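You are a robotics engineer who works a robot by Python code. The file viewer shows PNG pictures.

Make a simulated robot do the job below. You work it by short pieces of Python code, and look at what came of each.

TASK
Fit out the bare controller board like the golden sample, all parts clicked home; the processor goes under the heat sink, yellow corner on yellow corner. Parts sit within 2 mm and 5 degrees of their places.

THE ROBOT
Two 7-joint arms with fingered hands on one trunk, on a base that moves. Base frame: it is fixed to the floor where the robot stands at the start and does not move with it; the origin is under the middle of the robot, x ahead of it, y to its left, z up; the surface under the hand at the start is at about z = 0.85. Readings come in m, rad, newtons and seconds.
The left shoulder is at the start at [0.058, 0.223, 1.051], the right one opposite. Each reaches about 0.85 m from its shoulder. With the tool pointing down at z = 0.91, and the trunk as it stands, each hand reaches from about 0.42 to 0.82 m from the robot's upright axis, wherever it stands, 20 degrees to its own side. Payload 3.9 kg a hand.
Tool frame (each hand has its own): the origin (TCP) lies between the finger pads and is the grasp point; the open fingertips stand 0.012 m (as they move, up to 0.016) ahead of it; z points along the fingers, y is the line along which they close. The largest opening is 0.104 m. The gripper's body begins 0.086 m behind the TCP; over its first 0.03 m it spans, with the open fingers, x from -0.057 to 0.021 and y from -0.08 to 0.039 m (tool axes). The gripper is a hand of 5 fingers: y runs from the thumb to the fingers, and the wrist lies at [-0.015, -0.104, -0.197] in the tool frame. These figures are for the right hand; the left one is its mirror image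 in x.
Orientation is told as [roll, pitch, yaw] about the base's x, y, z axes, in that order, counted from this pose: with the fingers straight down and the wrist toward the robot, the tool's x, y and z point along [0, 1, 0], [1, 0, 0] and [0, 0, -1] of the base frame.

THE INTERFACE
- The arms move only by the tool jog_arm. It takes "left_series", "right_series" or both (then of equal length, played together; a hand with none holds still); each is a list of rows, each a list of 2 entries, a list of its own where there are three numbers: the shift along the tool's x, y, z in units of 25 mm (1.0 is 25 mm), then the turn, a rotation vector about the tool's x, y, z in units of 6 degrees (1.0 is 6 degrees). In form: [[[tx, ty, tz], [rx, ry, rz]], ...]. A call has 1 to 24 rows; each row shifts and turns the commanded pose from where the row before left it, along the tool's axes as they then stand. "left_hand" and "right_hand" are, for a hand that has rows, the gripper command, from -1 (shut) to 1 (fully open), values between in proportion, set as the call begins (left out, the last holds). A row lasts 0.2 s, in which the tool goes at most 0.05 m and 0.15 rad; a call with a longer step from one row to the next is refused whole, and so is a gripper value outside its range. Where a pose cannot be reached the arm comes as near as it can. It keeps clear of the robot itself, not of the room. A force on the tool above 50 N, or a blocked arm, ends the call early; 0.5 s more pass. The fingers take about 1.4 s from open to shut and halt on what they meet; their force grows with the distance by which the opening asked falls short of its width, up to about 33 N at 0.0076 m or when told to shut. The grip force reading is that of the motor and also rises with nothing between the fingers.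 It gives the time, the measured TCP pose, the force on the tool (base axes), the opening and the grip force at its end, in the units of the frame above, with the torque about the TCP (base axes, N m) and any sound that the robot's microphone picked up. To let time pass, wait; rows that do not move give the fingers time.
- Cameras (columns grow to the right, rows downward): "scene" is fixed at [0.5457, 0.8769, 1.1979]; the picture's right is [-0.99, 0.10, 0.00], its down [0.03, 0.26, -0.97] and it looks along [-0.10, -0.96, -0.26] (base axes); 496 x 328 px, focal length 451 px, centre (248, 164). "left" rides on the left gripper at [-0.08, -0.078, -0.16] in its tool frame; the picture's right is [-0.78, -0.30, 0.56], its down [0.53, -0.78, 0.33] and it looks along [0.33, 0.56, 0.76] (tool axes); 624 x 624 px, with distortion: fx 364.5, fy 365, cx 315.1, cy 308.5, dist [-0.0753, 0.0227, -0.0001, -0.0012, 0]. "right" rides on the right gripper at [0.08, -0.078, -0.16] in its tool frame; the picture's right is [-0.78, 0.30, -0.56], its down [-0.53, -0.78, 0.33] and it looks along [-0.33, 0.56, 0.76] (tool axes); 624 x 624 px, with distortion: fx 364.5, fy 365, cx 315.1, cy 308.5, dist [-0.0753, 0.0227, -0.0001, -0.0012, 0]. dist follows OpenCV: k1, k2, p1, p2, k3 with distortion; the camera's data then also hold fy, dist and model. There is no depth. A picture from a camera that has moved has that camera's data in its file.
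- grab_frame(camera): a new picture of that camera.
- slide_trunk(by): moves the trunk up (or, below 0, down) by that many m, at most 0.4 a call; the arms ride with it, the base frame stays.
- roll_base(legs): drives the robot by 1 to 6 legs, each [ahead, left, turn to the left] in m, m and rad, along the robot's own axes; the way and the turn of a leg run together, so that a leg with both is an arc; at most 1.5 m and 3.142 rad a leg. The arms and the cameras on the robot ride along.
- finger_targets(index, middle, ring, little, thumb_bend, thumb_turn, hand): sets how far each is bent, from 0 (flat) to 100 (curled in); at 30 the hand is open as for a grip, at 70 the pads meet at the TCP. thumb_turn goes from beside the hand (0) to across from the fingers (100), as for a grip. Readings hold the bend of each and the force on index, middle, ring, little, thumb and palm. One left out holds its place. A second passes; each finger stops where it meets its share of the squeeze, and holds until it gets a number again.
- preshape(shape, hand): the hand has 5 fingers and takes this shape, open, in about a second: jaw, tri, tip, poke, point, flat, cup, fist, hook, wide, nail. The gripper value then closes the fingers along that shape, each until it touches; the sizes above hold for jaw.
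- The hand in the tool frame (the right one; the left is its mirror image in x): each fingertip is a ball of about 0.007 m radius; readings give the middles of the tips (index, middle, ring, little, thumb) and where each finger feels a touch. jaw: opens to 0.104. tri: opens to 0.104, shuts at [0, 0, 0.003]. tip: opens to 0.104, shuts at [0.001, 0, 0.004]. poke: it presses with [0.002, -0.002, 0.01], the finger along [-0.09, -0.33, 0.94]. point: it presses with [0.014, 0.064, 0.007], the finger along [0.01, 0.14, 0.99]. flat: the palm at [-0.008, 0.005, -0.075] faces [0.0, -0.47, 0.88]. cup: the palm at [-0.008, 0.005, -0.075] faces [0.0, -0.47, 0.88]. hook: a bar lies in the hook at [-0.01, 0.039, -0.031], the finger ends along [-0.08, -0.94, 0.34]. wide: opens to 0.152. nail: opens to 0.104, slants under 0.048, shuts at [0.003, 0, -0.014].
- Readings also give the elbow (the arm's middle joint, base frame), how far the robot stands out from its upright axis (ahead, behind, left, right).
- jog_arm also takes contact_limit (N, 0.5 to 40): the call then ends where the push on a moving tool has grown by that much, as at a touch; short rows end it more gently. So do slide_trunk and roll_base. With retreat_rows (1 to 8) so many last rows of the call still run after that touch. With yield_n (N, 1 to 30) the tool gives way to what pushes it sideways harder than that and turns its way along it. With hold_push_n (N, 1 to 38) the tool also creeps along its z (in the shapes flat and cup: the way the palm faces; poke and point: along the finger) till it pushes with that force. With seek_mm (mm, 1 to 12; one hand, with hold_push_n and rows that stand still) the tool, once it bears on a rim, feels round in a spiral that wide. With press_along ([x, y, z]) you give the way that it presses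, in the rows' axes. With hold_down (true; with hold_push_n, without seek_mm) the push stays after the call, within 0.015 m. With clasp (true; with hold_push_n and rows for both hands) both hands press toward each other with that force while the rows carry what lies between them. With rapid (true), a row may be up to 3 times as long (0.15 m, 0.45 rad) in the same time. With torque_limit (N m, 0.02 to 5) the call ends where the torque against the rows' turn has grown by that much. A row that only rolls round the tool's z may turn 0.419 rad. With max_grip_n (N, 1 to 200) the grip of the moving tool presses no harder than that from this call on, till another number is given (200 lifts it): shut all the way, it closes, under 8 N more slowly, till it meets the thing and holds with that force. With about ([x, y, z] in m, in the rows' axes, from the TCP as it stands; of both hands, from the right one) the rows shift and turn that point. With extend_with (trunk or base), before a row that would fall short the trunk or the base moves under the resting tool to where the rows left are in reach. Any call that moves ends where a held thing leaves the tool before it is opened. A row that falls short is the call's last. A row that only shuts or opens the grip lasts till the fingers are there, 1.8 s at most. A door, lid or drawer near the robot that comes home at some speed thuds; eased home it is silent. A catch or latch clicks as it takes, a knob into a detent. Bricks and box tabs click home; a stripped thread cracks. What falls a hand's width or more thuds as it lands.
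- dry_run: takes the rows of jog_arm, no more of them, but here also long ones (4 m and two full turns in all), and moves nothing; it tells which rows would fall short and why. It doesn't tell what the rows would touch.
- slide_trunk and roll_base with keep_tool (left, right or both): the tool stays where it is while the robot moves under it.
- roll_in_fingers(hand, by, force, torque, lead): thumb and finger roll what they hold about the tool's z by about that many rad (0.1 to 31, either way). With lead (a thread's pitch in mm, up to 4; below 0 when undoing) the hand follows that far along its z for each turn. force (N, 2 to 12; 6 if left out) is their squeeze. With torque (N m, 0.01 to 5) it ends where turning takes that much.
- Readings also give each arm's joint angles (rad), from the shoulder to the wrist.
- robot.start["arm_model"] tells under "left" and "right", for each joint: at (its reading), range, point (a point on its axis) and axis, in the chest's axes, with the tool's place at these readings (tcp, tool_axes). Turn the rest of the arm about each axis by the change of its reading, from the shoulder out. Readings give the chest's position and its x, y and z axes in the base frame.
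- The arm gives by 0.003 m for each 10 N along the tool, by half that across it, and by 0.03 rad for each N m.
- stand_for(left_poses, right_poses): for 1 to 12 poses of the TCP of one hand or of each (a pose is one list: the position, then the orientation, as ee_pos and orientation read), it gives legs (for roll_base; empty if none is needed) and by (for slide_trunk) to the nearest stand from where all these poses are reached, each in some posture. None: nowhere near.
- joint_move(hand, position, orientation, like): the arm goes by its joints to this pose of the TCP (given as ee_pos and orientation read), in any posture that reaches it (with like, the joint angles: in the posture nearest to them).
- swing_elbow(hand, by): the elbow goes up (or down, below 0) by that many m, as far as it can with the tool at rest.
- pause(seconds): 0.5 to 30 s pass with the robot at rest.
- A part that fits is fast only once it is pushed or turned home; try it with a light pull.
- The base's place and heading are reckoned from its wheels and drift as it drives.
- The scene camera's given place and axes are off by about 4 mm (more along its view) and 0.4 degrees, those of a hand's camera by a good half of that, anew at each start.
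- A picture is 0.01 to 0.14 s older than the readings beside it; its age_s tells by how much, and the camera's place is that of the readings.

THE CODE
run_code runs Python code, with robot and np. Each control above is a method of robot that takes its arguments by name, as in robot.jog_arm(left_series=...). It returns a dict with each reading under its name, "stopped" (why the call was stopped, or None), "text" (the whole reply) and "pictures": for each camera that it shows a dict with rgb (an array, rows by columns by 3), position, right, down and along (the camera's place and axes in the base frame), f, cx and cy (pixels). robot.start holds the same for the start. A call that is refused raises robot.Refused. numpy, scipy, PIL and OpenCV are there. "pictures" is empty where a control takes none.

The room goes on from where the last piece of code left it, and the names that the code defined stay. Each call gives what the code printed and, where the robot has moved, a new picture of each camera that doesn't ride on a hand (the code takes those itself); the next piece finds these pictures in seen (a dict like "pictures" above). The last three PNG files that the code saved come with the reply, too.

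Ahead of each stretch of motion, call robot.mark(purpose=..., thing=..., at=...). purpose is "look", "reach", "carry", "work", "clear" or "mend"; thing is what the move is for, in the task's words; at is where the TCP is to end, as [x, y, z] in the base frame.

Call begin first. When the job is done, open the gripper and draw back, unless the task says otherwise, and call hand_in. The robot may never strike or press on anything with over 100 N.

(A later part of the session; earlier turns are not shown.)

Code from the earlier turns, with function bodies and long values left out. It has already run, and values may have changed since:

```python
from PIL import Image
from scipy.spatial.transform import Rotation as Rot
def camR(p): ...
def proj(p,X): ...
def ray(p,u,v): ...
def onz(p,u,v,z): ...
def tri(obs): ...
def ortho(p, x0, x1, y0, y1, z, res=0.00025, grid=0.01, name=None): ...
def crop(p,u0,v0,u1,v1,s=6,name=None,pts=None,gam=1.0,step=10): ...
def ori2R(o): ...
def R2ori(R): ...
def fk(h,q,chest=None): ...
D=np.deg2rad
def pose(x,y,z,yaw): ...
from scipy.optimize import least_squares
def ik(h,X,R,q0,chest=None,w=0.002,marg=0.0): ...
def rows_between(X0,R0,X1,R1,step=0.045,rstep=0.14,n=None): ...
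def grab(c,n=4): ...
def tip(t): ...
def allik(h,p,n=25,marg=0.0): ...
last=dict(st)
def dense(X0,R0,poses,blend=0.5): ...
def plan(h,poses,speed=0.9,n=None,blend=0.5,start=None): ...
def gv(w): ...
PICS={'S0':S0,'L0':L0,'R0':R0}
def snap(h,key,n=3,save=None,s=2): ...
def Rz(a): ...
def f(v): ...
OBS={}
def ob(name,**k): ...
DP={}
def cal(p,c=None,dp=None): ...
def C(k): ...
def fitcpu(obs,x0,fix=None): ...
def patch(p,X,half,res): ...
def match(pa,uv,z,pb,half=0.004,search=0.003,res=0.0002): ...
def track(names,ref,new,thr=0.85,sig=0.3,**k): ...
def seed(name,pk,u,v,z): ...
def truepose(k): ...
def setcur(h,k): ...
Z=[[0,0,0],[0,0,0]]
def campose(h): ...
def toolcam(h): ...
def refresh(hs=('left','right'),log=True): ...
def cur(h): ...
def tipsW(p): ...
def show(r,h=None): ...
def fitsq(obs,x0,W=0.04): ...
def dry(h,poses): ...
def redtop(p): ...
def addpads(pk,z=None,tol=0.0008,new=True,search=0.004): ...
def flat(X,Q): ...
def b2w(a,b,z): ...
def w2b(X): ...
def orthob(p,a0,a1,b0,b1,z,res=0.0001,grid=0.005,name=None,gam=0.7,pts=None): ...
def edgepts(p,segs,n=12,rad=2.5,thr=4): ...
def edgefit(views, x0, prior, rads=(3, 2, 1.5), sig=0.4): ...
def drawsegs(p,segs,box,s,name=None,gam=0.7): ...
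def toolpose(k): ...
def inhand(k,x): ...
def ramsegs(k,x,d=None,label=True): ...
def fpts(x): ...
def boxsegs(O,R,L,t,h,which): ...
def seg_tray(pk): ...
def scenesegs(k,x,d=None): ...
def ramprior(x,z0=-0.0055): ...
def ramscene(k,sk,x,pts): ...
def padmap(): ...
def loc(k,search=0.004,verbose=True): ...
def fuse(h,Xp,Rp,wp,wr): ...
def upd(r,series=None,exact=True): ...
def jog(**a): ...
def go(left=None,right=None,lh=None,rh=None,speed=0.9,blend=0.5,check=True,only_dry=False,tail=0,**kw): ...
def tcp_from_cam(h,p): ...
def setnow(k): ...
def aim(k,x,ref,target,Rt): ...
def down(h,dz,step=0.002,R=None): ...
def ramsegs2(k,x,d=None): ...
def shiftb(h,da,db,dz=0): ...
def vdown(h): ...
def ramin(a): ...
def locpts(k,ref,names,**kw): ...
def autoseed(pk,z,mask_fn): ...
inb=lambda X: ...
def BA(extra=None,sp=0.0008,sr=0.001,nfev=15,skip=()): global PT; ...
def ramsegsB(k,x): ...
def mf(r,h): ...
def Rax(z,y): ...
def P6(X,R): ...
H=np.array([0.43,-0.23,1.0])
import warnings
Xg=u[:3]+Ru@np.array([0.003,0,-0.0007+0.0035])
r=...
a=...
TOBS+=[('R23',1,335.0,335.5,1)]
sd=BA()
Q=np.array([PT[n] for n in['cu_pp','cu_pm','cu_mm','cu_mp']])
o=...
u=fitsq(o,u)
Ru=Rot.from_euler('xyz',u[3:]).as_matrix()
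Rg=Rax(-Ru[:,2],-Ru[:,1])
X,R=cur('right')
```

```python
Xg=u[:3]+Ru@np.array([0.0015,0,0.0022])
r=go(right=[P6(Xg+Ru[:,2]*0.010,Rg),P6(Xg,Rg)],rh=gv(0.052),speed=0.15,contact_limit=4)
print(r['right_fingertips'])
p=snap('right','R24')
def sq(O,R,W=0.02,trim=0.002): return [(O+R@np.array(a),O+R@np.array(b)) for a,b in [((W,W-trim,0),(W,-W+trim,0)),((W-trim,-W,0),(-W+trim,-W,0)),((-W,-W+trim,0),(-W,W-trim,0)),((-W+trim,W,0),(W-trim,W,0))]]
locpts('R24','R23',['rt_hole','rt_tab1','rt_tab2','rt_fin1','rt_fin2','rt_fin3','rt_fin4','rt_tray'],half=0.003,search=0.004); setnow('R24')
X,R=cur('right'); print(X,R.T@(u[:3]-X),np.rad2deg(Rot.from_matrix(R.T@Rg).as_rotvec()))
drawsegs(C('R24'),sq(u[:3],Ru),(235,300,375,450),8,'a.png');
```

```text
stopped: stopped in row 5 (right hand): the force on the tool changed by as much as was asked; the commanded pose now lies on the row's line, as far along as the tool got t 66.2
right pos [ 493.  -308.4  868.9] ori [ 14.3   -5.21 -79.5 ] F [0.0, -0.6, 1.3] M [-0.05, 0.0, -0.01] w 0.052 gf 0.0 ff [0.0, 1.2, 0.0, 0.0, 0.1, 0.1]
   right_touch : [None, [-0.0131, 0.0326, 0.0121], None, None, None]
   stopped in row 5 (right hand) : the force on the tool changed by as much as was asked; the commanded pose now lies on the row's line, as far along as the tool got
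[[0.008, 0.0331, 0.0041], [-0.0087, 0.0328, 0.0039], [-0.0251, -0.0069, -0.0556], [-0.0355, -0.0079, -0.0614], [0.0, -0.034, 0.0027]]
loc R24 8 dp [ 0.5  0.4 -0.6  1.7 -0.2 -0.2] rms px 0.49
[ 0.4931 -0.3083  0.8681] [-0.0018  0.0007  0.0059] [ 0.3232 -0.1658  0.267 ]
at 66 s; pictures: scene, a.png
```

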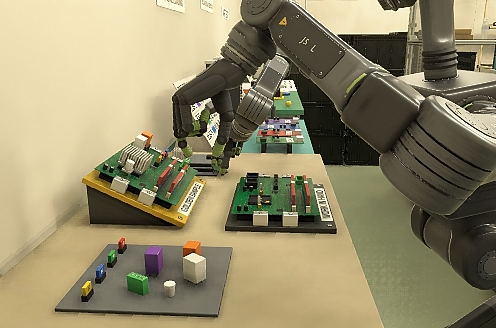

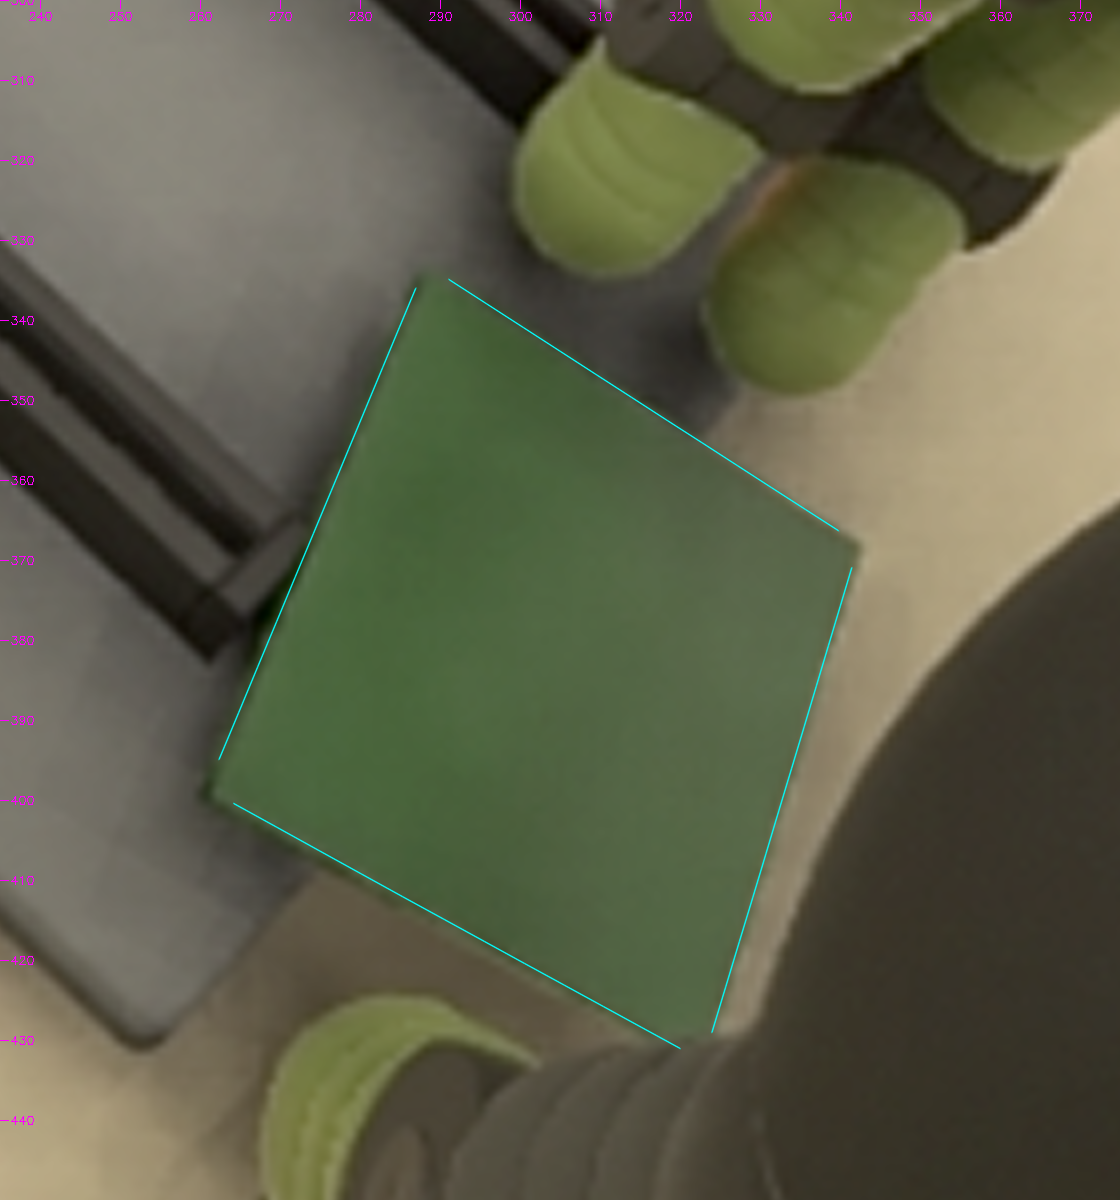

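```python
Rg2=Rg@Rot.from_euler('xy',[D(-1.6),D(-3)]).as_matrix()
Xg=u[:3]+Ru@np.array([0.008,0,0.0022])
r=go(right=[P6(Xg+Ru[:,2]*0.0035,Rg2),P6(Xg,Rg2)],speed=0.08,blend=0.02,contact_limit=3)
print(r['right_fingertips'])
p=snap('right','R25')
locpts('R25','R24',['rt_hole','rt_tab1','rt_tab2','rt_fin1','rt_fin2','rt_fin3','rt_fin4','rt_tray'],half=0.003,search=0.004); setnow('R25')
X,R=cur('right'); print(X,R.T@(u[:3]-X))
print('tips in cpu frame',[np.round(Ru.T@(X+R@np.array(t)-u[:3])*1000,1) for t in np.array(r['right_fingertips'])[[0,1,4]]])
drawsegs(C('R25'),sq(u[:3],Ru),(235,300,375,450),8,'a.png');
```

```text
stopped: None t 68.2
right pos [ 499.8 -308.5  865.9] ori [ 11.23  -6.4  -79.98] F [0.1, 0.5, 1.7] M [-0.07, 0.03, 0.01] w 0.0521 gf 0.0 ff [0.0, 2.3, 0.0, 0.1, 0.0, 0.0]
   right_touch : [None, [-0.0121, 0.0325, 0.0114], None, None, None]
[[0.008, 0.0331, 0.0041], [-0.0087, 0.0328, 0.0039], [-0.0251, -0.0069, -0.0556], [-0.0355, -0.0079, -0.0614], [0.0, -0.034, 0.0027]]
loc R25 8 dp [-0.1  0.5  0.4  0.9 -0.3 -0.6] rms px 0.59
[ 0.5    -0.3099  0.8659] [-0.0075 -0.002   0.0023]
tips in cpu frame [array([ 15.4, -35.1,  -1.5]), array([ -1.3, -34.8,  -0.5]), array([ 7.4, 32. , -1.7])]
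at 68 s; pictures: scene, a.png
```

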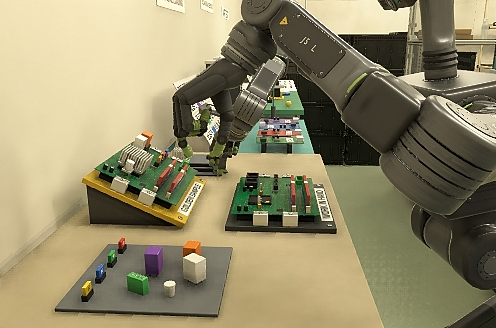

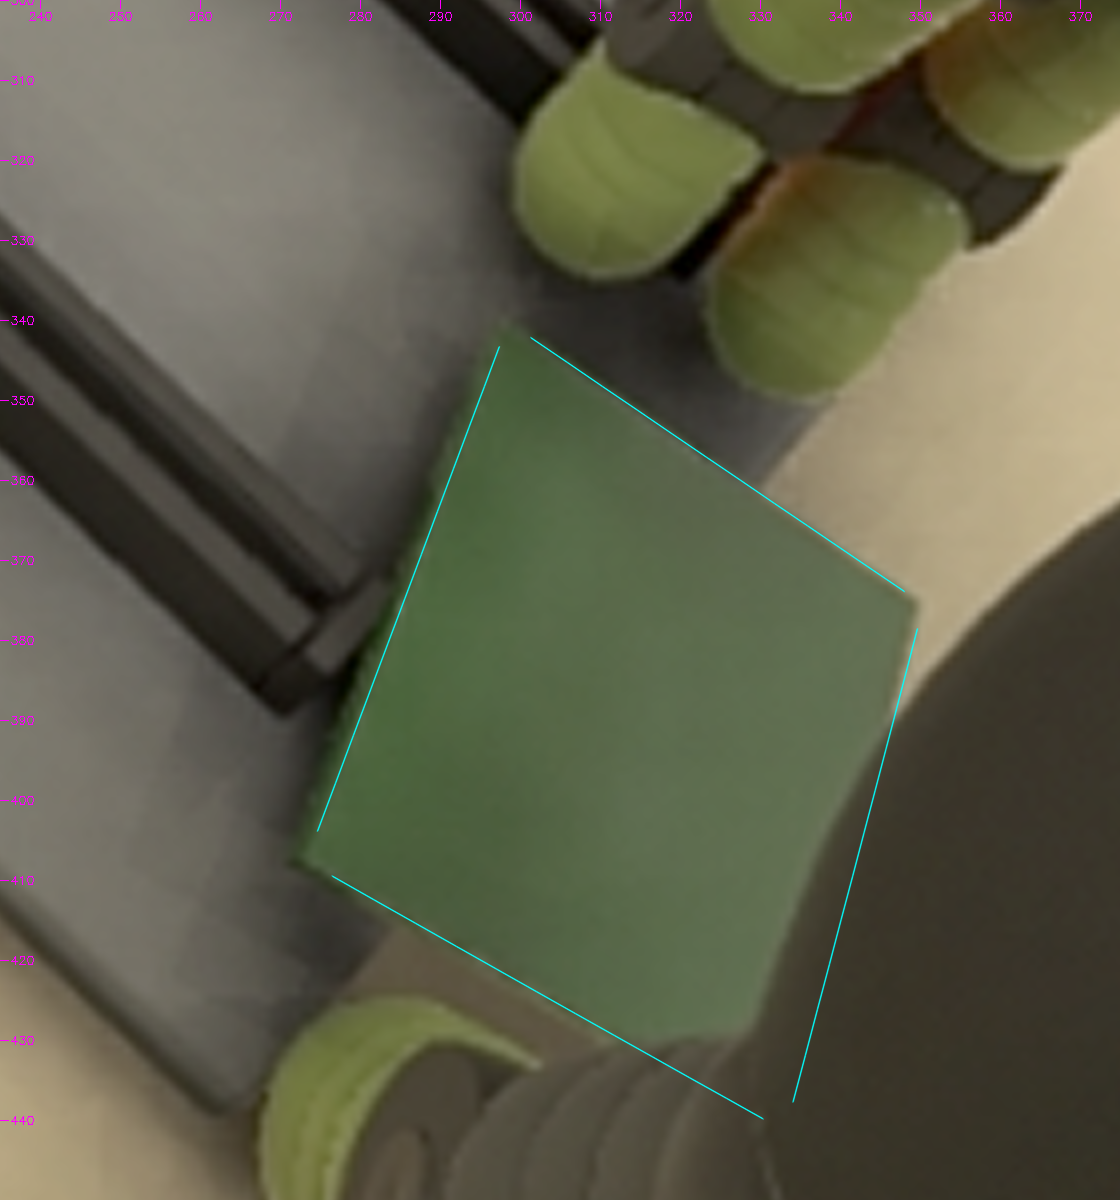

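```python
X,R=cur('right')
row=[(R.T@(Ru@np.array([0,0.001,0]))/0.025).tolist(),[0,0,0]]
r=jog(right_series=[row]+[Z]*6,right_hand=-1,max_grip_n=6); show(r,'right'); print(r['right_fingertips'])
p=snap('right','R26')
drawsegs(C('R26'),[],(235,300,375,450),8,'a.png');
```

```text
stopped: None t 70.1
right pos [ 499.7 -309.2  866.2] ori [ 11.34  -6.54 -80.02] F [0.6, -3.3, 6.2] M [-0.2, 0.01, 0.04] w 0.0379 gf 0.0 ff [0.1, 6.6, 0.0, 0.0, 0.6, 0.0]
   right_mean force : [-0.48, -2.65, 5.06]
   right_touch : [None, [-0.0123, 0.0266, 0.0131], None, None, [0.0008, -0.0248, 0.0061]]
[[0.0095, 0.0253, 0.0046], [-0.0076, 0.0284, 0.0048], [-0.0251, -0.0069, -0.0556], [-0.0355, -0.0079, -0.0614], [0.0002, -0.0291, 0.0027]]
at 70 s; pictures: scene, a.png
```

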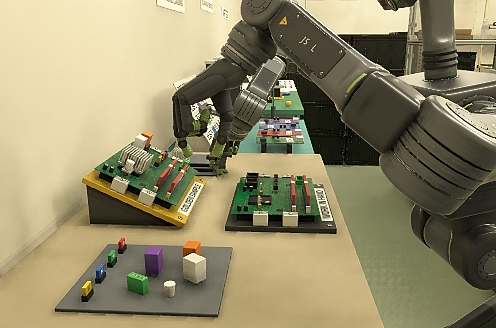

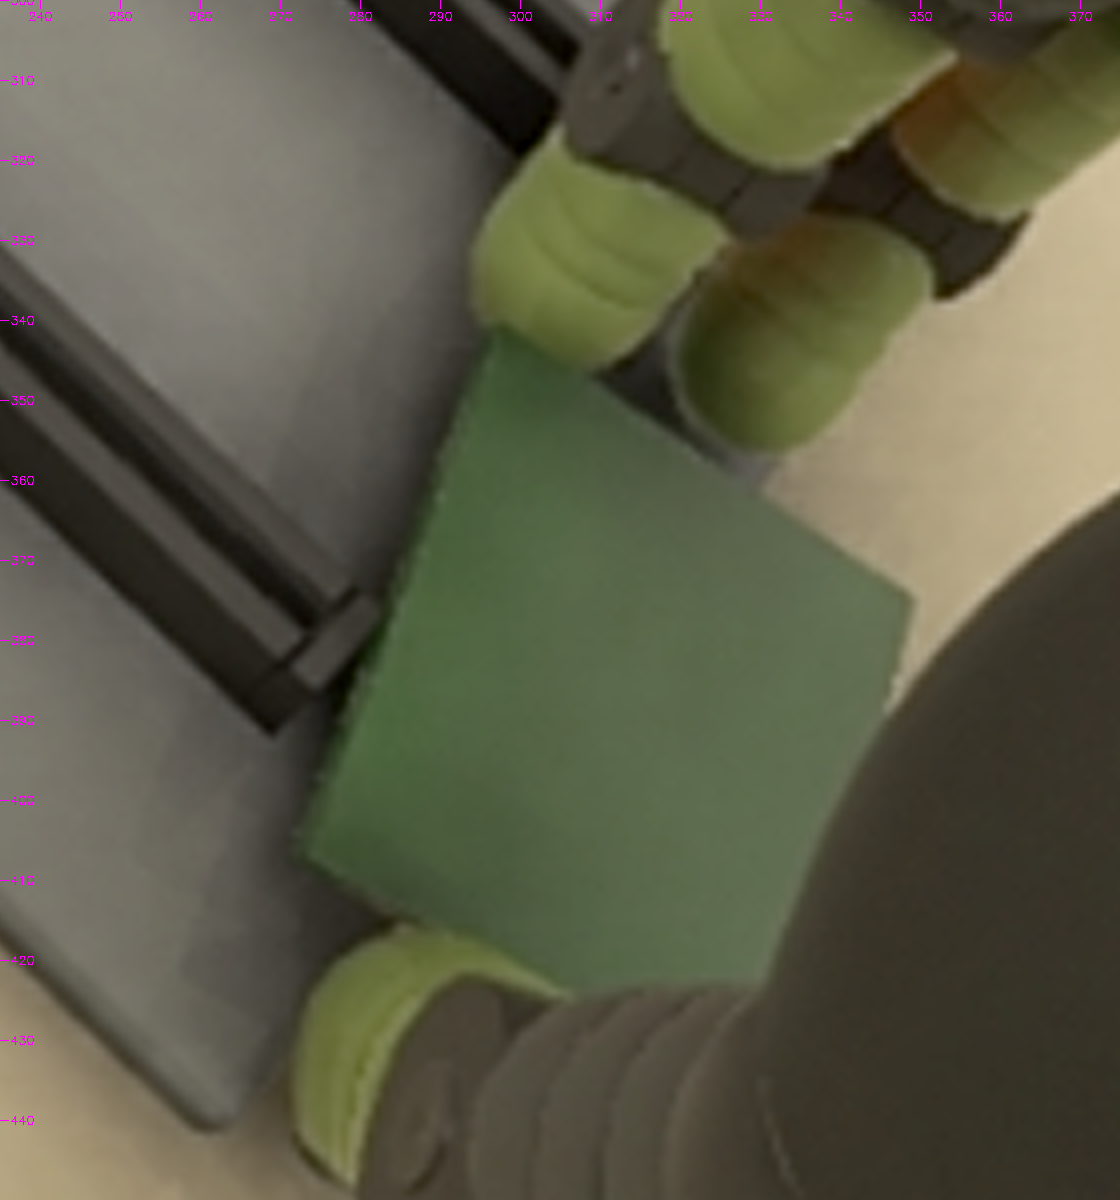

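```python
r=jog(right_series=down('right',-0.002,0.001)+[Z]*4,right_hand=-1,max_grip_n=6); show(r,'right'); print(r['right_fingertips'])
p=snap('right','R27')
locpts('R27','R25',['rt_hole','rt_tab1','rt_tab2','rt_fin1','rt_fin2','rt_fin3','rt_fin4','rt_tray'],half=0.003,search=0.004); setnow('R27'); print(cur('right')[0])
drawsegs(C('R27'),[],(235,300,375,450),8,'a.png');
```

```text
stopped: None t 72.0
right pos [ 499.7 -309.3  868.1] ori [ 11.33  -6.46 -80.  ] F [0.0, -0.4, 1.2] M [0.01, -0.01, 0.0] w 0.0349 gf 5.7 ff [2.7, 3.8, 0.1, 0.1, 5.7, 0.0]
   right_mean force : [-0.02, -0.19, 1.06]
   right_touch : [[0.009, 0.0177, 0.0047], [-0.0096, 0.0187, 0.0064], None, None, [0.0005, -0.0234, 0.0024]]
[[0.008, 0.0231, 0.0034], [-0.0086, 0.0243, 0.0042], [-0.0256, -0.0075, -0.0634], [-0.0357, -0.0078, -0.0684], [-0.0001, -0.0263, 0.0034]]
loc R27 8 dp [ 0.6  1.3 -0.2  2.  -0.3 -0.2] rms px 0.51
[ 0.4998 -0.309   0.8678]
at 72 s; pictures: scene, a.png
```

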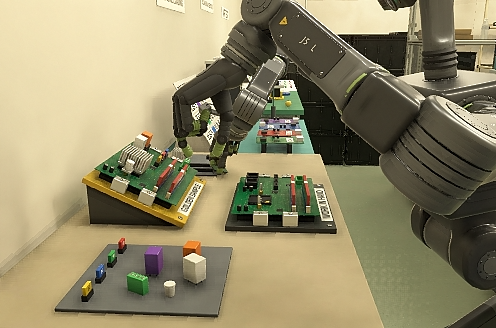

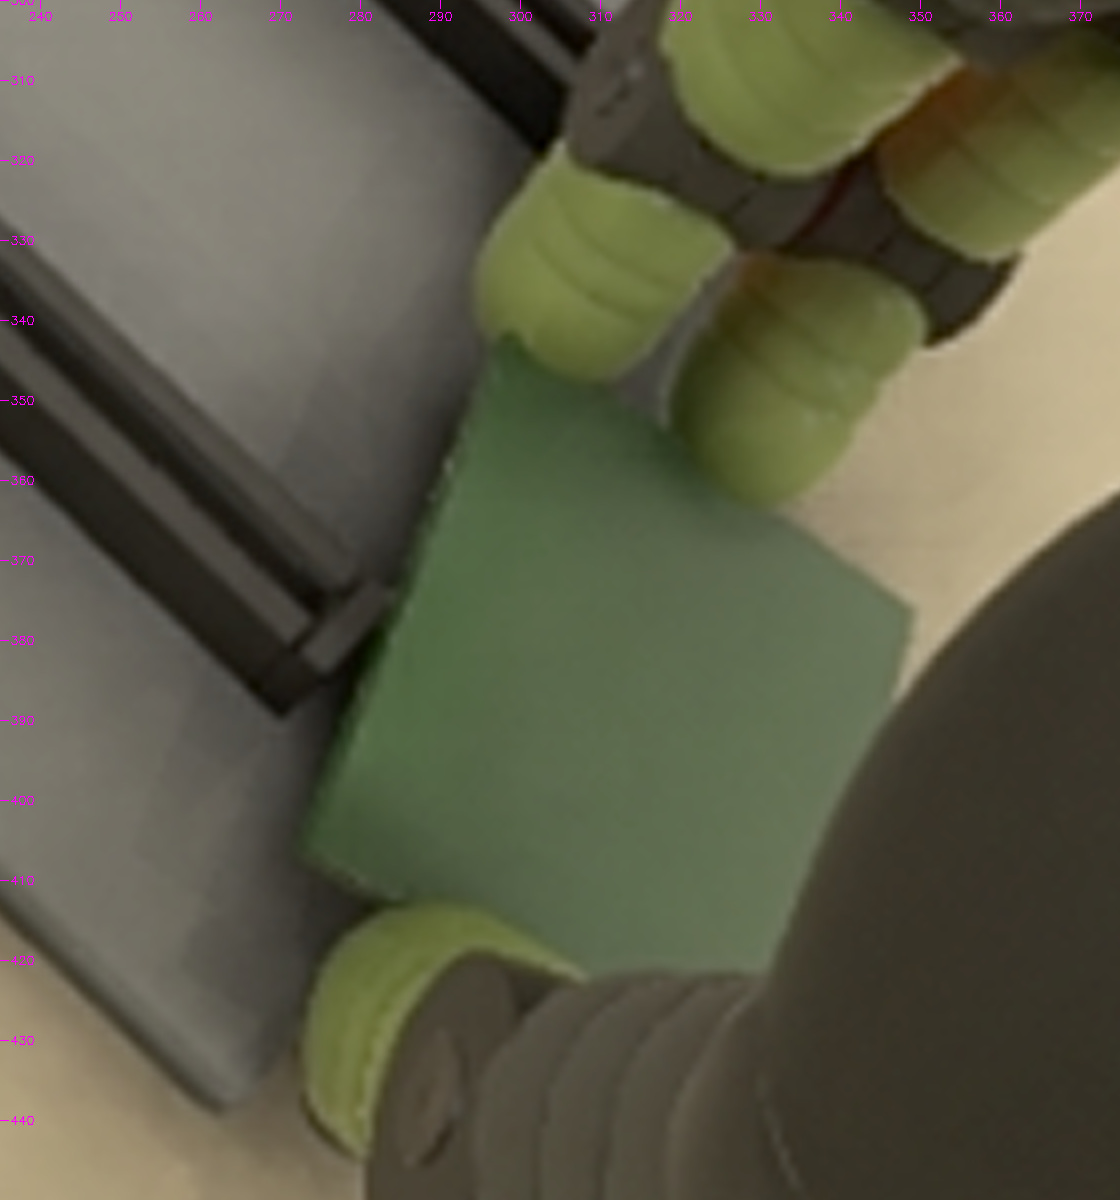

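```python
X,R=cur('right')
row=[(R.T@np.array([-0.0008,0,0.003])/0.025).tolist(),[0,0,0]]
r=jog(right_series=[row]*4+[Z]*2); show(r,'right'); print(r['right_fingertips'])
p=snap('right','R28')
def cpuedges(k):
    def fn(x):
        O,R=inhand(k,x); W=0.02
        return [(O+R@np.array(a),O+R@np.array(b)) for a,b in [((W,W-.003,0),(W,-W+.002,0)),((W-.002,-W,0),(0.012,-W,0)),((-0.008,W,0),(-W+.002,W,0)),((-W,W-.001,0),(-W,W-.008,0)),((.01,W,0),(.004,W,0))]]
    return fn
def fitc(k,x0,fn,pr=0.003):
    x,sd_,rms=edgefit([(C(k),fn(k))],x0,lambda x:np.r_[(x[:3]-x0[:3])/pr,(x[3:]-x0[3:])/0.08],sig=0.4); print(k,np.round(x[:3]*1000,1),np.round(np.rad2deg(x[3:]),1),np.round(sd_*1000,1),round(rms,2)); return x
a=crop(PICS['R27'],255,325,365,435,6,gam=.7);b=crop(p,255,325,365,435,6,gam=.7); Image.fromarray(np.hstack([a,b])).save('a.png')
```

```text
stopped: None t 73.3
right pos [ 496.4 -309.2  879.7] ori [ 11.37  -6.24 -79.96] F [-0.8, -0.6, 0.5] M [-0.02, -0.01, 0.0] w 0.0341 gf 4.4 ff [2.0, 2.2, 0.0, 0.1, 4.4, 0.1]
   right_mean force : [-0.1, 0.47, -0.08]
   right_touch : [[0.0085, 0.0178, 0.0038], [-0.0095, 0.0178, 0.005], None, None, [-0.0006, -0.023, 0.0032]]
[[0.0085, 0.0241, 0.0038], [-0.0086, 0.0243, 0.0042], [-0.0244, -0.0054, -0.0628], [-0.0355, -0.0061, -0.0689], [-0.0012, -0.0277, 0.0037]]
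at 73 s; pictures: scene, a.png
```

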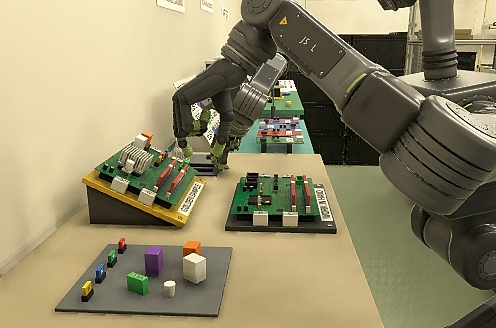

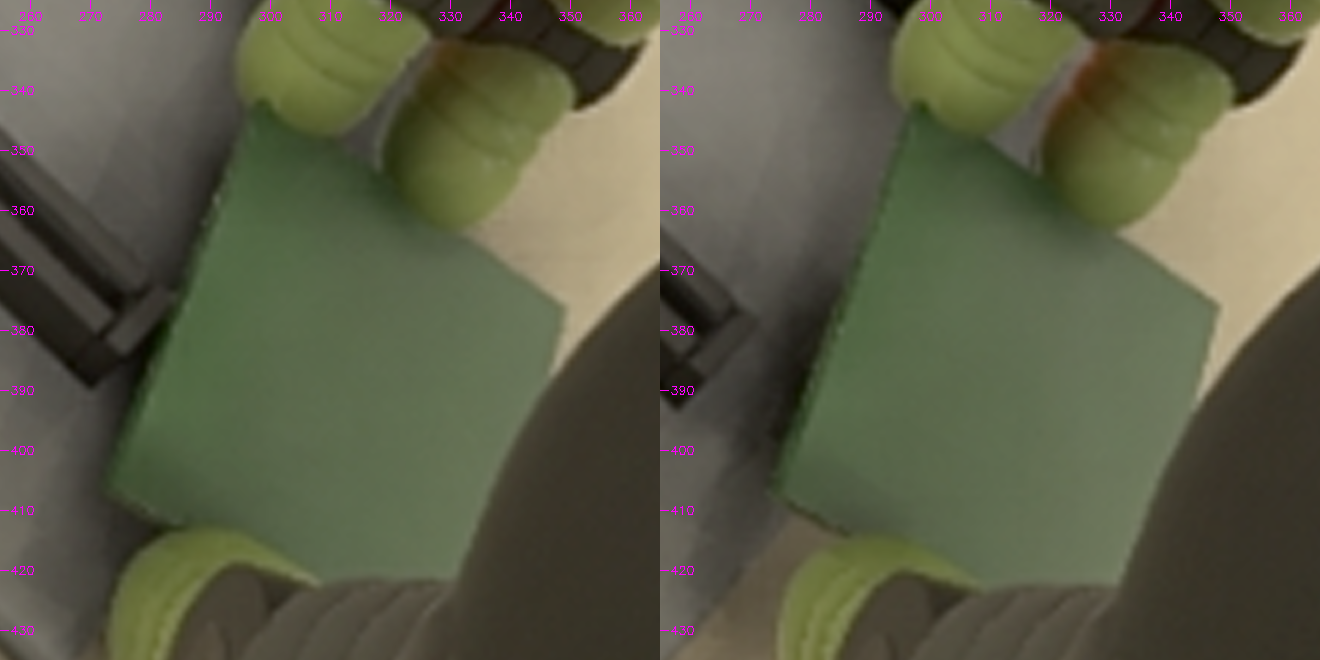

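```python
X,R=cur('right')
row=[(R.T@np.array([-0.004,0.002,0.002])/0.025).tolist(),[0,0,0]]
r=jog(right_series=[row]*6+[Z]*3); show(r,'right'); print(r['right_fingertips'])
p=snap('right','R29')
a=crop(PICS['R28'],255,325,365,435,6,gam=.7);b=crop(p,255,325,365,435,6,gam=.7); Image.fromarray(np.hstack([a,b])).save('a.png')
```

```text
stopped: None t 75.2
right pos [ 472.3 -296.6  891.5] ori [ 11.37  -6.24 -79.97] F [-0.2, -0.7, -0.9] M [0.05, -0.01, -0.01] w 0.0341 gf 4.2 ff [1.9, 2.2, 0.0, 0.1, 4.3, 0.0]
   right_mean force : [-0.16, -0.04, -0.74]
   right_touch : [[0.0091, 0.0177, 0.0039], [-0.0089, 0.0184, 0.0052], None, None, [-0.0014, -0.0222, 0.0033]]
[[0.0085, 0.0241, 0.0038], [-0.0086, 0.0243, 0.0042], [-0.0244, -0.0054, -0.0628], [-0.0355, -0.0061, -0.0689], [-0.0012, -0.0277, 0.0037]]
at 75 s; pictures: scene, a.png
```

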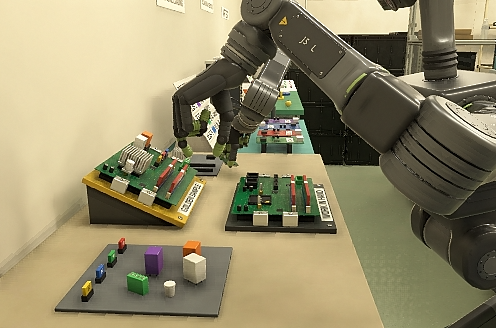

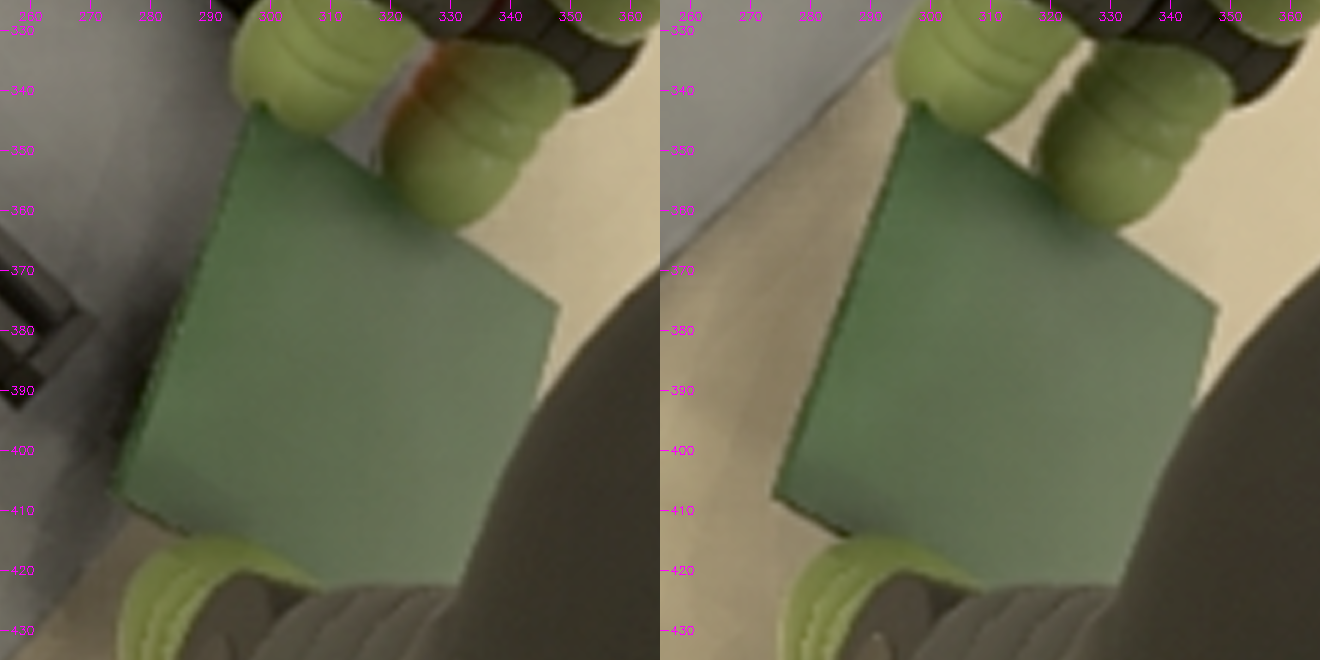

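```python
def simpath(h,poses,q=None,start=None):
    q=np.array(last[h+'_joint angles']) if q is None else q
    X0,R0=start or cur(h); Xd,Rd=dense(X0,R0,poses,0.3); lo=9; worst=0
    for i in list(range(0,len(Xd),60))+[len(Xd)-1]:
        q,e,er=ik(h,Xd[i],Rd[i].as_matrix(),q,w=0.003,marg=0.02); pts=fk(h,q)[2]; lo=min(lo,pts[3,2]); worst=max(worst,e,er*0.1)
    return dict(q=np.round(q,2),elbow=np.round(pts[3],3),wrist=np.round(pts[5],3),lowest_elbow=round(lo,3),err=round(worst,4))
for H,phi,psi in [((0.43,-0.22,1.02),30,0),((0.43,-0.22,1.02),45,0),((0.42,-0.20,1.02),40,15)]:
    H=np.array(H); d=Rz(D(psi))@np.array([0,np.cos(D(phi)),np.sin(D(phi))]); up=Rz(D(psi))@np.array([0,-np.sin(D(phi)),np.cos(D(phi))]); fw=Rz(D(psi))@np.array([1.,0,0])
    Rr=Rax(d,-up); Rl=Rax(-d,fw)
    pr=[P6([0.45,-0.27,0.96],Rax([0,0.5,-0.87],[0,-1,0])),P6(H,Rr)]; pl=[P6(H+d*0.1,Rl),P6(H,Rl)]
    print(H,phi,psi,'\n R',simpath('right',pr),dry('right',pr),'\n L',simpath('left',pl),dry('left',pl))
```

```text
[ 0.43 -0.22  1.02] 30 0 
 R {'q': array([ 1.96,  1.4 , -1.94,  1.81, -0.06,  1.15, -1.69]), 'elbow': array([ 0.133, -0.543,  1.06 ]), 'wrist': array([ 0.415, -0.443,  1.012]), 'lowest_elbow': np.float64(1.06), 'err': np.float64(0.0)} every row is in reach 
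 L {'q': array([ 1.51,  0.08, -1.19,  1.98,  0.57, -1.26,  2.16]), 'elbow': array([0.379, 0.231, 0.984]), 'wrist': array([ 0.326, -0.042,  1.106]), 'lowest_elbow': np.float64(0.984), 'err': np.float64(0.0)} left hand would fall short: row 1, 2 (row 1: the arm would meet the other arm; short by 0.006 m and 0.017 rad; the last pose is in reach with the trunk moved by 0.05 m; with extend_with the robot looks for a place from which the rows are in reach)
[ 0.43 -0.22  1.02] 45 0 
 R {'q': array([ 1.8 ,  1.35, -1.95,  1.79,  0.23,  1.2 , -1.97]), 'elbow': array([ 0.147, -0.539,  1.049]), 'wrist': array([ 0.415, -0.433,  0.954]), 'lowest_elbow': np.float64(1.049), 'err': np.float64(0.0)} every row is in reach 
 L {'q': array([ 1.72,  0.02, -1.24,  1.86,  0.81, -1.39,  2.06]), 'elbow': array([0.386, 0.211, 1.051]), 'wrist': array([ 0.326, -0.07 ,  1.149]), 'lowest_elbow': np.float64(1.051), 'err': np.float64(0.0)} left hand would fall short: row 1, 2 (row 1: the arm would meet the other arm; short by 0.017 m and 0.035 rad; the last pose is in reach with the trunk moved by 0.05 m; with extend_with the robot looks for a place from which the rows are in reach)
[ 0.42 -0.2   1.02] 40 15 
 R {'q': array([ 1.77,  1.22, -1.86,  1.67,  0.09,  1.4 , -1.84]), 'elbow': array([ 0.19 , -0.524,  1.05 ]), 'wrist': array([ 0.462, -0.415,  0.973]), 'lowest_elbow': np.float64(1.05), 'err': np.float64(0.0)} every row is in reach 
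 L {'q': array([ 1.76, -0.  , -1.31,  1.99,  0.68, -1.61,  2.43]), 'elbow': array([0.385, 0.202, 1.063]), 'wrist': array([ 0.278, -0.072,  1.135]), 'lowest_elbow': np.float64(1.063), 'err': np.float64(0.0)} left hand would fall short: row 2 (row 2: the arm would meet the other arm; short by 0.097 m and 0.0 rad; the last pose is in reach with the trunk moved by 0.05 m; with extend_with the robot looks for a place from which the rows are in reach)
at 75 s; pictures: scene
```

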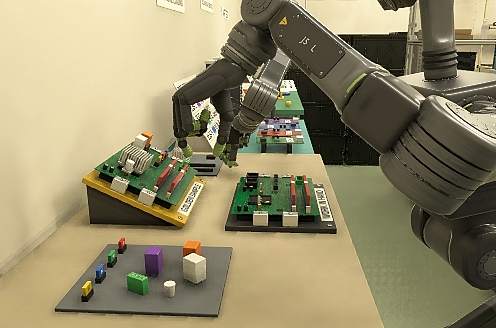

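```python
def dry2(pl,pr):
    a={}
    for h,poses in (('left',pl),('right',pr)):
        X,R=cur(h);rows=[]
        for p in poses:
            X1=np.array(p[:3]);R1_=ori2R(p[3:]); rows+=rows_between(X,R,X1,R1_,n=1); X,R=X1,R1_
        a[h+'_series']=rows
    return robot.dry_run(**a)['text'].split('fingertips')[0]
for H,phi,psi in [((0.43,-0.22,1.02),40,0),((0.43,-0.2,1.02),30,0)]:
    H=np.array(H); d=Rz(D(psi))@np.array([0,np.cos(D(phi)),np.sin(D(phi))]); up=Rz(D(psi))@np.array([0,-np.sin(D(phi)),np.cos(D(phi))]); fw=Rz(D(psi))@np.array([1.,0,0])
    Rr=Rax(d,-up); Rl=Rax(-d,fw); Xl,Rl0=cur('left'); Hl=H+Rr@np.array([-0.0075,-0.002,0.0075])
    pr=[P6([0.45,-0.27,0.96],Rax([0,0.5,-0.87],[0,-1,0]))]+[P6(H,Rr)]*5; pl=[P6(Xl,Rl0)]*2+[P6(Hl+d*s,Rl) for s in(0.1,0.04,0.015,0)]
    print(H,phi,dry2(pl,pr))
```

```text
[ 0.43 -0.22  1.02] 40 every row is in reach
left 
[ 0.43 -0.2   1.02] 30 every row is in reach
left
at 75 s; pictures: scene
```

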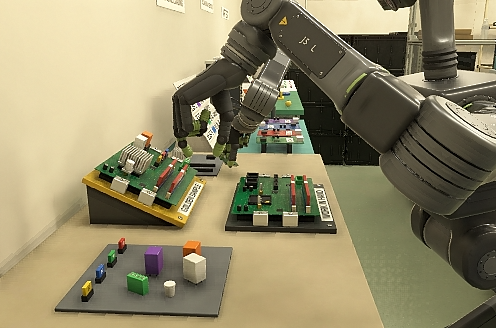

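```python
H=np.array([0.43,-0.22,1.01]); phi=40
d=np.array([0,np.cos(D(phi)),np.sin(D(phi))]); up=np.array([0,-np.sin(D(phi)),np.cos(D(phi))]); fw=np.array([1.,0,0])
Rr=Rax(d,-up); Rl=Rax(-d,fw)
robot.mark(purpose='mend',thing='processor',at=list(H))
r=go(right=[P6([0.45,-0.27,0.965],Rax([0,0.6,-0.8],[0,-1,0])),P6(H,Rr)],speed=0.8,blend=1.0); print(r['right_fingertips'],r['right_elbow'])
p=snap('right','R30',save='a.png'); snap('scene','S15',6); q=proj(C('S15'),H); crop(C('S15'),int(q[0])-30,int(q[1])-25,int(q[0])+30,int(q[1])+25,16,'b.png',step=5);
```

```text
stopped: None t 80.7
right pos [ 429.2 -219.5 1008.6] ori [-179.75   50.08   89.86] F [-0.5, -0.3, 0.0] M [0.0, 0.0, -0.02] w 0.0352 gf 3.9 ff [2.9, 1.0, 0.0, 0.1, 3.7, 0.0]
   right_touch : [[0.0083, 0.0195, 0.003], [-0.0075, 0.0185, 0.0107], None, None, [-0.0011, -0.0211, 0.0031]]
[[0.0078, 0.0238, 0.004], [-0.0087, 0.021, 0.0039], [-0.0254, -0.0041, -0.0624], [-0.0358, -0.0061, -0.0679], [-0.0009, -0.0269, 0.0028]] [0.1395, -0.5432, 1.0474]
at 81 s; pictures: scene, a.png, b.png
```

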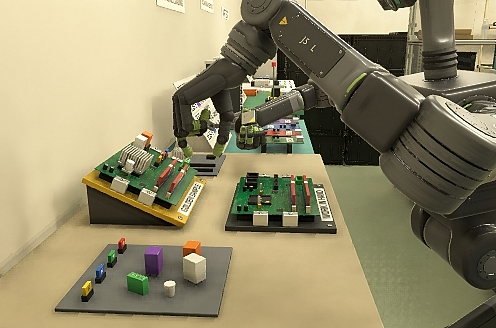

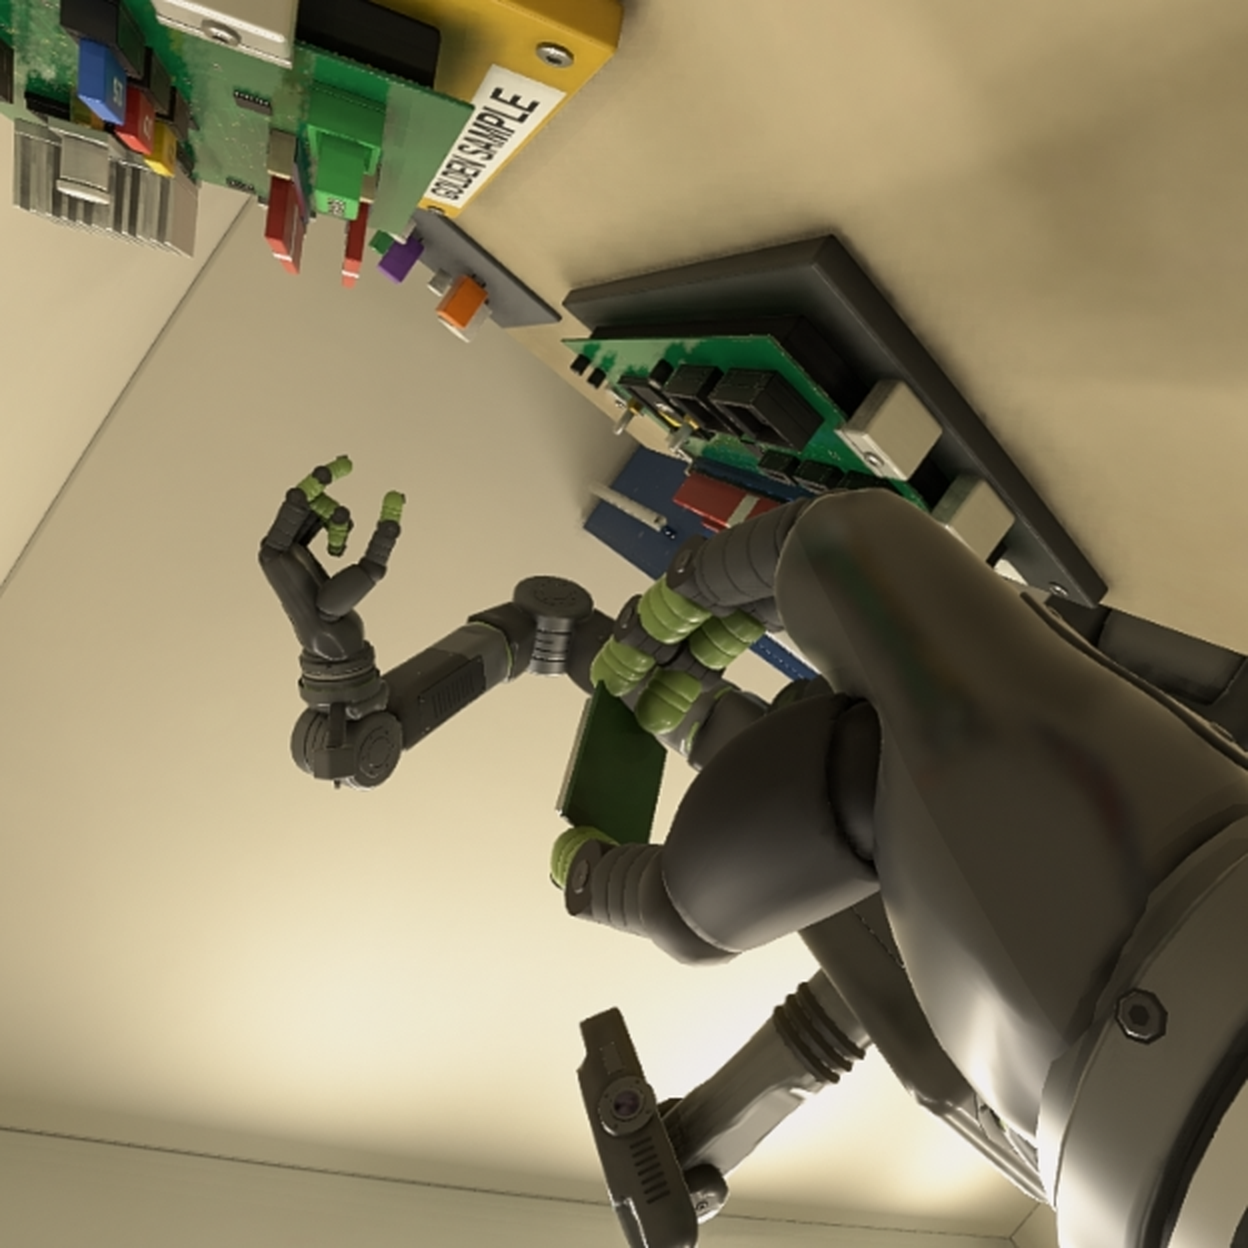

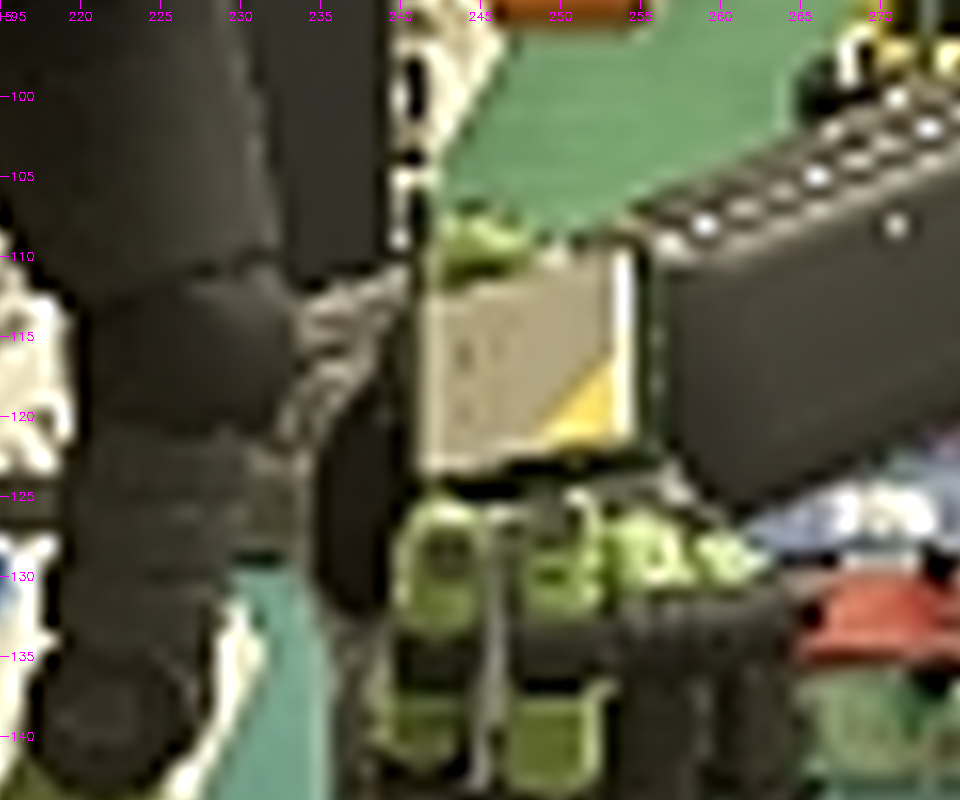

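```python
crop(PICS['R30'],260,315,350,440,10,'a.png',step=5,gam=.6);
```

```text
at 81 s; pictures: a.png
```

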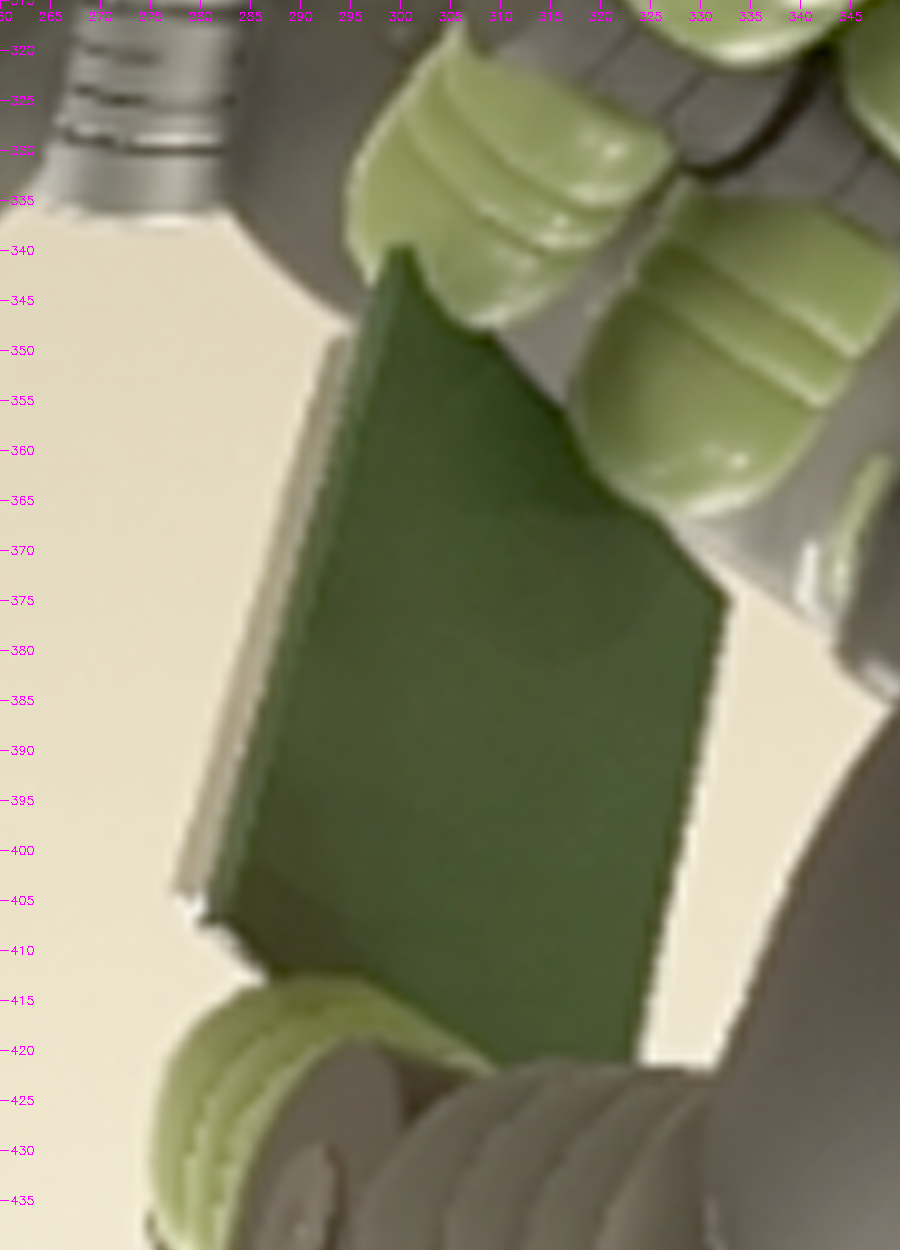

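```python
LID=0.0062; LW=0.0167
def f(x):
    O,R=inhand('R30',x); W=0.02
    a=(proj(C('R30'),np.array([(W,W,0),(-W,W,0),(W,-W,0)])@R.T+O)-np.array([(301.2,339.3),(333.2,375.2),(282.3,407.5)])).ravel()/0.5
    e=proj(C('R30'),np.array([(-W,W,0),(-W,-W,0)])@R.T+O); t=(e[1]-e[0])/np.linalg.norm(e[1]-e[0]); b=np.cross(t,np.array([323.8,421])-e[0])/0.5
    c_=(proj(C('S15'),np.array([(LW,-LW,LID),(-LW,-LW,LID),(-LW,LW,LID),(LW,LW,LID)])@R.T+O)-np.array([(241.3,112.3),(254.3,109.6),(254.3,121.5),(241.5,123.5)])).ravel()/0.8
    Rp=Rot.from_rotvec(x[3:]).as_matrix()
    d_=[(Rp.T@(np.array(t_)-x[:3]))[2]/0.001-0.6 for t_ in[(0.0083,0.019,0.0035),(-0.001,-0.0215,0.0031)]]
    return np.r_[a,b,c_,d_]
s=least_squares(f,[-0.007,-0.002,0.008,0,0.4,0],x_scale=0.001); xc=s.x; print(np.round(xc[:3]*1000,1),np.rad2deg(xc[3:]),np.round(s.fun,1))
O,Rc=inhand('R30',xc); print(O,Rc)
Rl=Rax(-Rc[:,2],Rc[:,0]); pl=[P6(O+Rc[:,2]*0.11+[0,0.02,0.0],Rl),P6(O+Rc[:,2]*0.045,Rl)]
print(np.rad2deg(R2ori(Rl)),simpath('left',pl+[P6(O+Rc[:,2]*0.004,Rl)]),dry('left',pl+[P6(O+Rc[:,2]*0.004,Rl)]))
```

```text
[-7.5 -0.6  7.8] [ 5.3022 25.1347 -2.244 ] [-0.1 -0.4 -0.1  0.  -0.1  0.2  0.1  0.5  0.2  0.1 -0.2  0.5 -1.   0.4  0.2  0.3 -0. ]
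[ 0.4223 -0.2134  1.0148] [[ 0.9017  0.0604  0.4281]
 [-0.3442  0.6994  0.6264]
 [-0.2617 -0.7122  0.6514]]
[-47.55    15.1681 -20.8947] {'q': array([ 1.66,  0.08, -1.12,  1.65,  1.33, -1.21,  1.55]), 'elbow': array([0.386, 0.231, 1.033]), 'wrist': array([ 0.415, -0.041,  1.163]), 'lowest_elbow': np.float64(1.033), 'err': np.float64(0.0)} every row is in reach
at 81 s; pictures: scene
```

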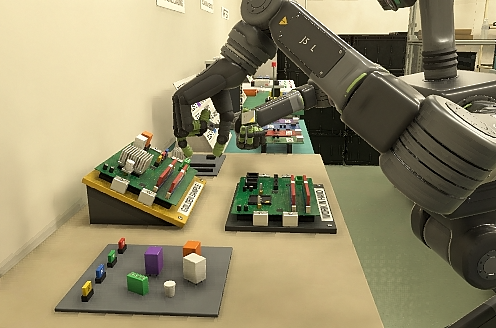

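```python
robot.mark(purpose='mend',thing='processor',at=list(O))
r=go(left=[P6(O+Rc[:,2]*0.10+[0,0.03,0.0],Rl),P6(O+Rc[:,2]*0.035,Rl)],lh=gv(0.058),speed=0.98,blend=0.6); show(r,'right'); print(r['left_fingertips'],r['right_fingertips'])
snap('left','L2',n=2); snap('right','R31',n=2)
a=crop(PICS['R31'],220,300,370,450,5,step=5,gam=.6); b=crop(PICS['L2'],260,300,410,450,5,step=5,gam=.8); Image.fromarray(np.hstack([a,b])).save('a.png')
```

```text
stopped: None t 83.8
left pos [ 438.1 -190.1 1040.1] ori [-47.53  15.06 -20.78] F [1.0, 0.1, -0.6] M [-0.01, 0.0, 0.0] w 0.0576 gf 0.1 ff [0.0, 0.0, 0.0, 0.1, 0.1, 0.1]
stopped: None t 83.8
right pos [ 429.2 -219.5 1008.6] ori [-179.75   50.08   89.86] F [0.4, -0.6, -0.8] M [-0.02, 0.02, 0.03] w 0.0334 gf 4.4 ff [3.0, 1.5, 0.0, 0.0, 3.9, 0.0]
   right_touch : [[0.0084, 0.0194, 0.004], [-0.0075, 0.0194, 0.0112], None, None, [0.0007, -0.0217, 0.0027]]
[[-0.0002, 0.0363, 0.0044], [0.0096, -0.004, -0.0469], [0.0248, -0.0073, -0.0561], [0.0359, -0.0078, -0.0619], [-0.0001, -0.0372, 0.0025]] [[0.0094, 0.024, 0.0042], [-0.0091, 0.0208, 0.0036], [-0.0254, -0.0041, -0.0624], [-0.0358, -0.0061, -0.0679], [-0.0009, -0.0269, 0.0028]]
at 84 s; pictures: scene, a.png
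```

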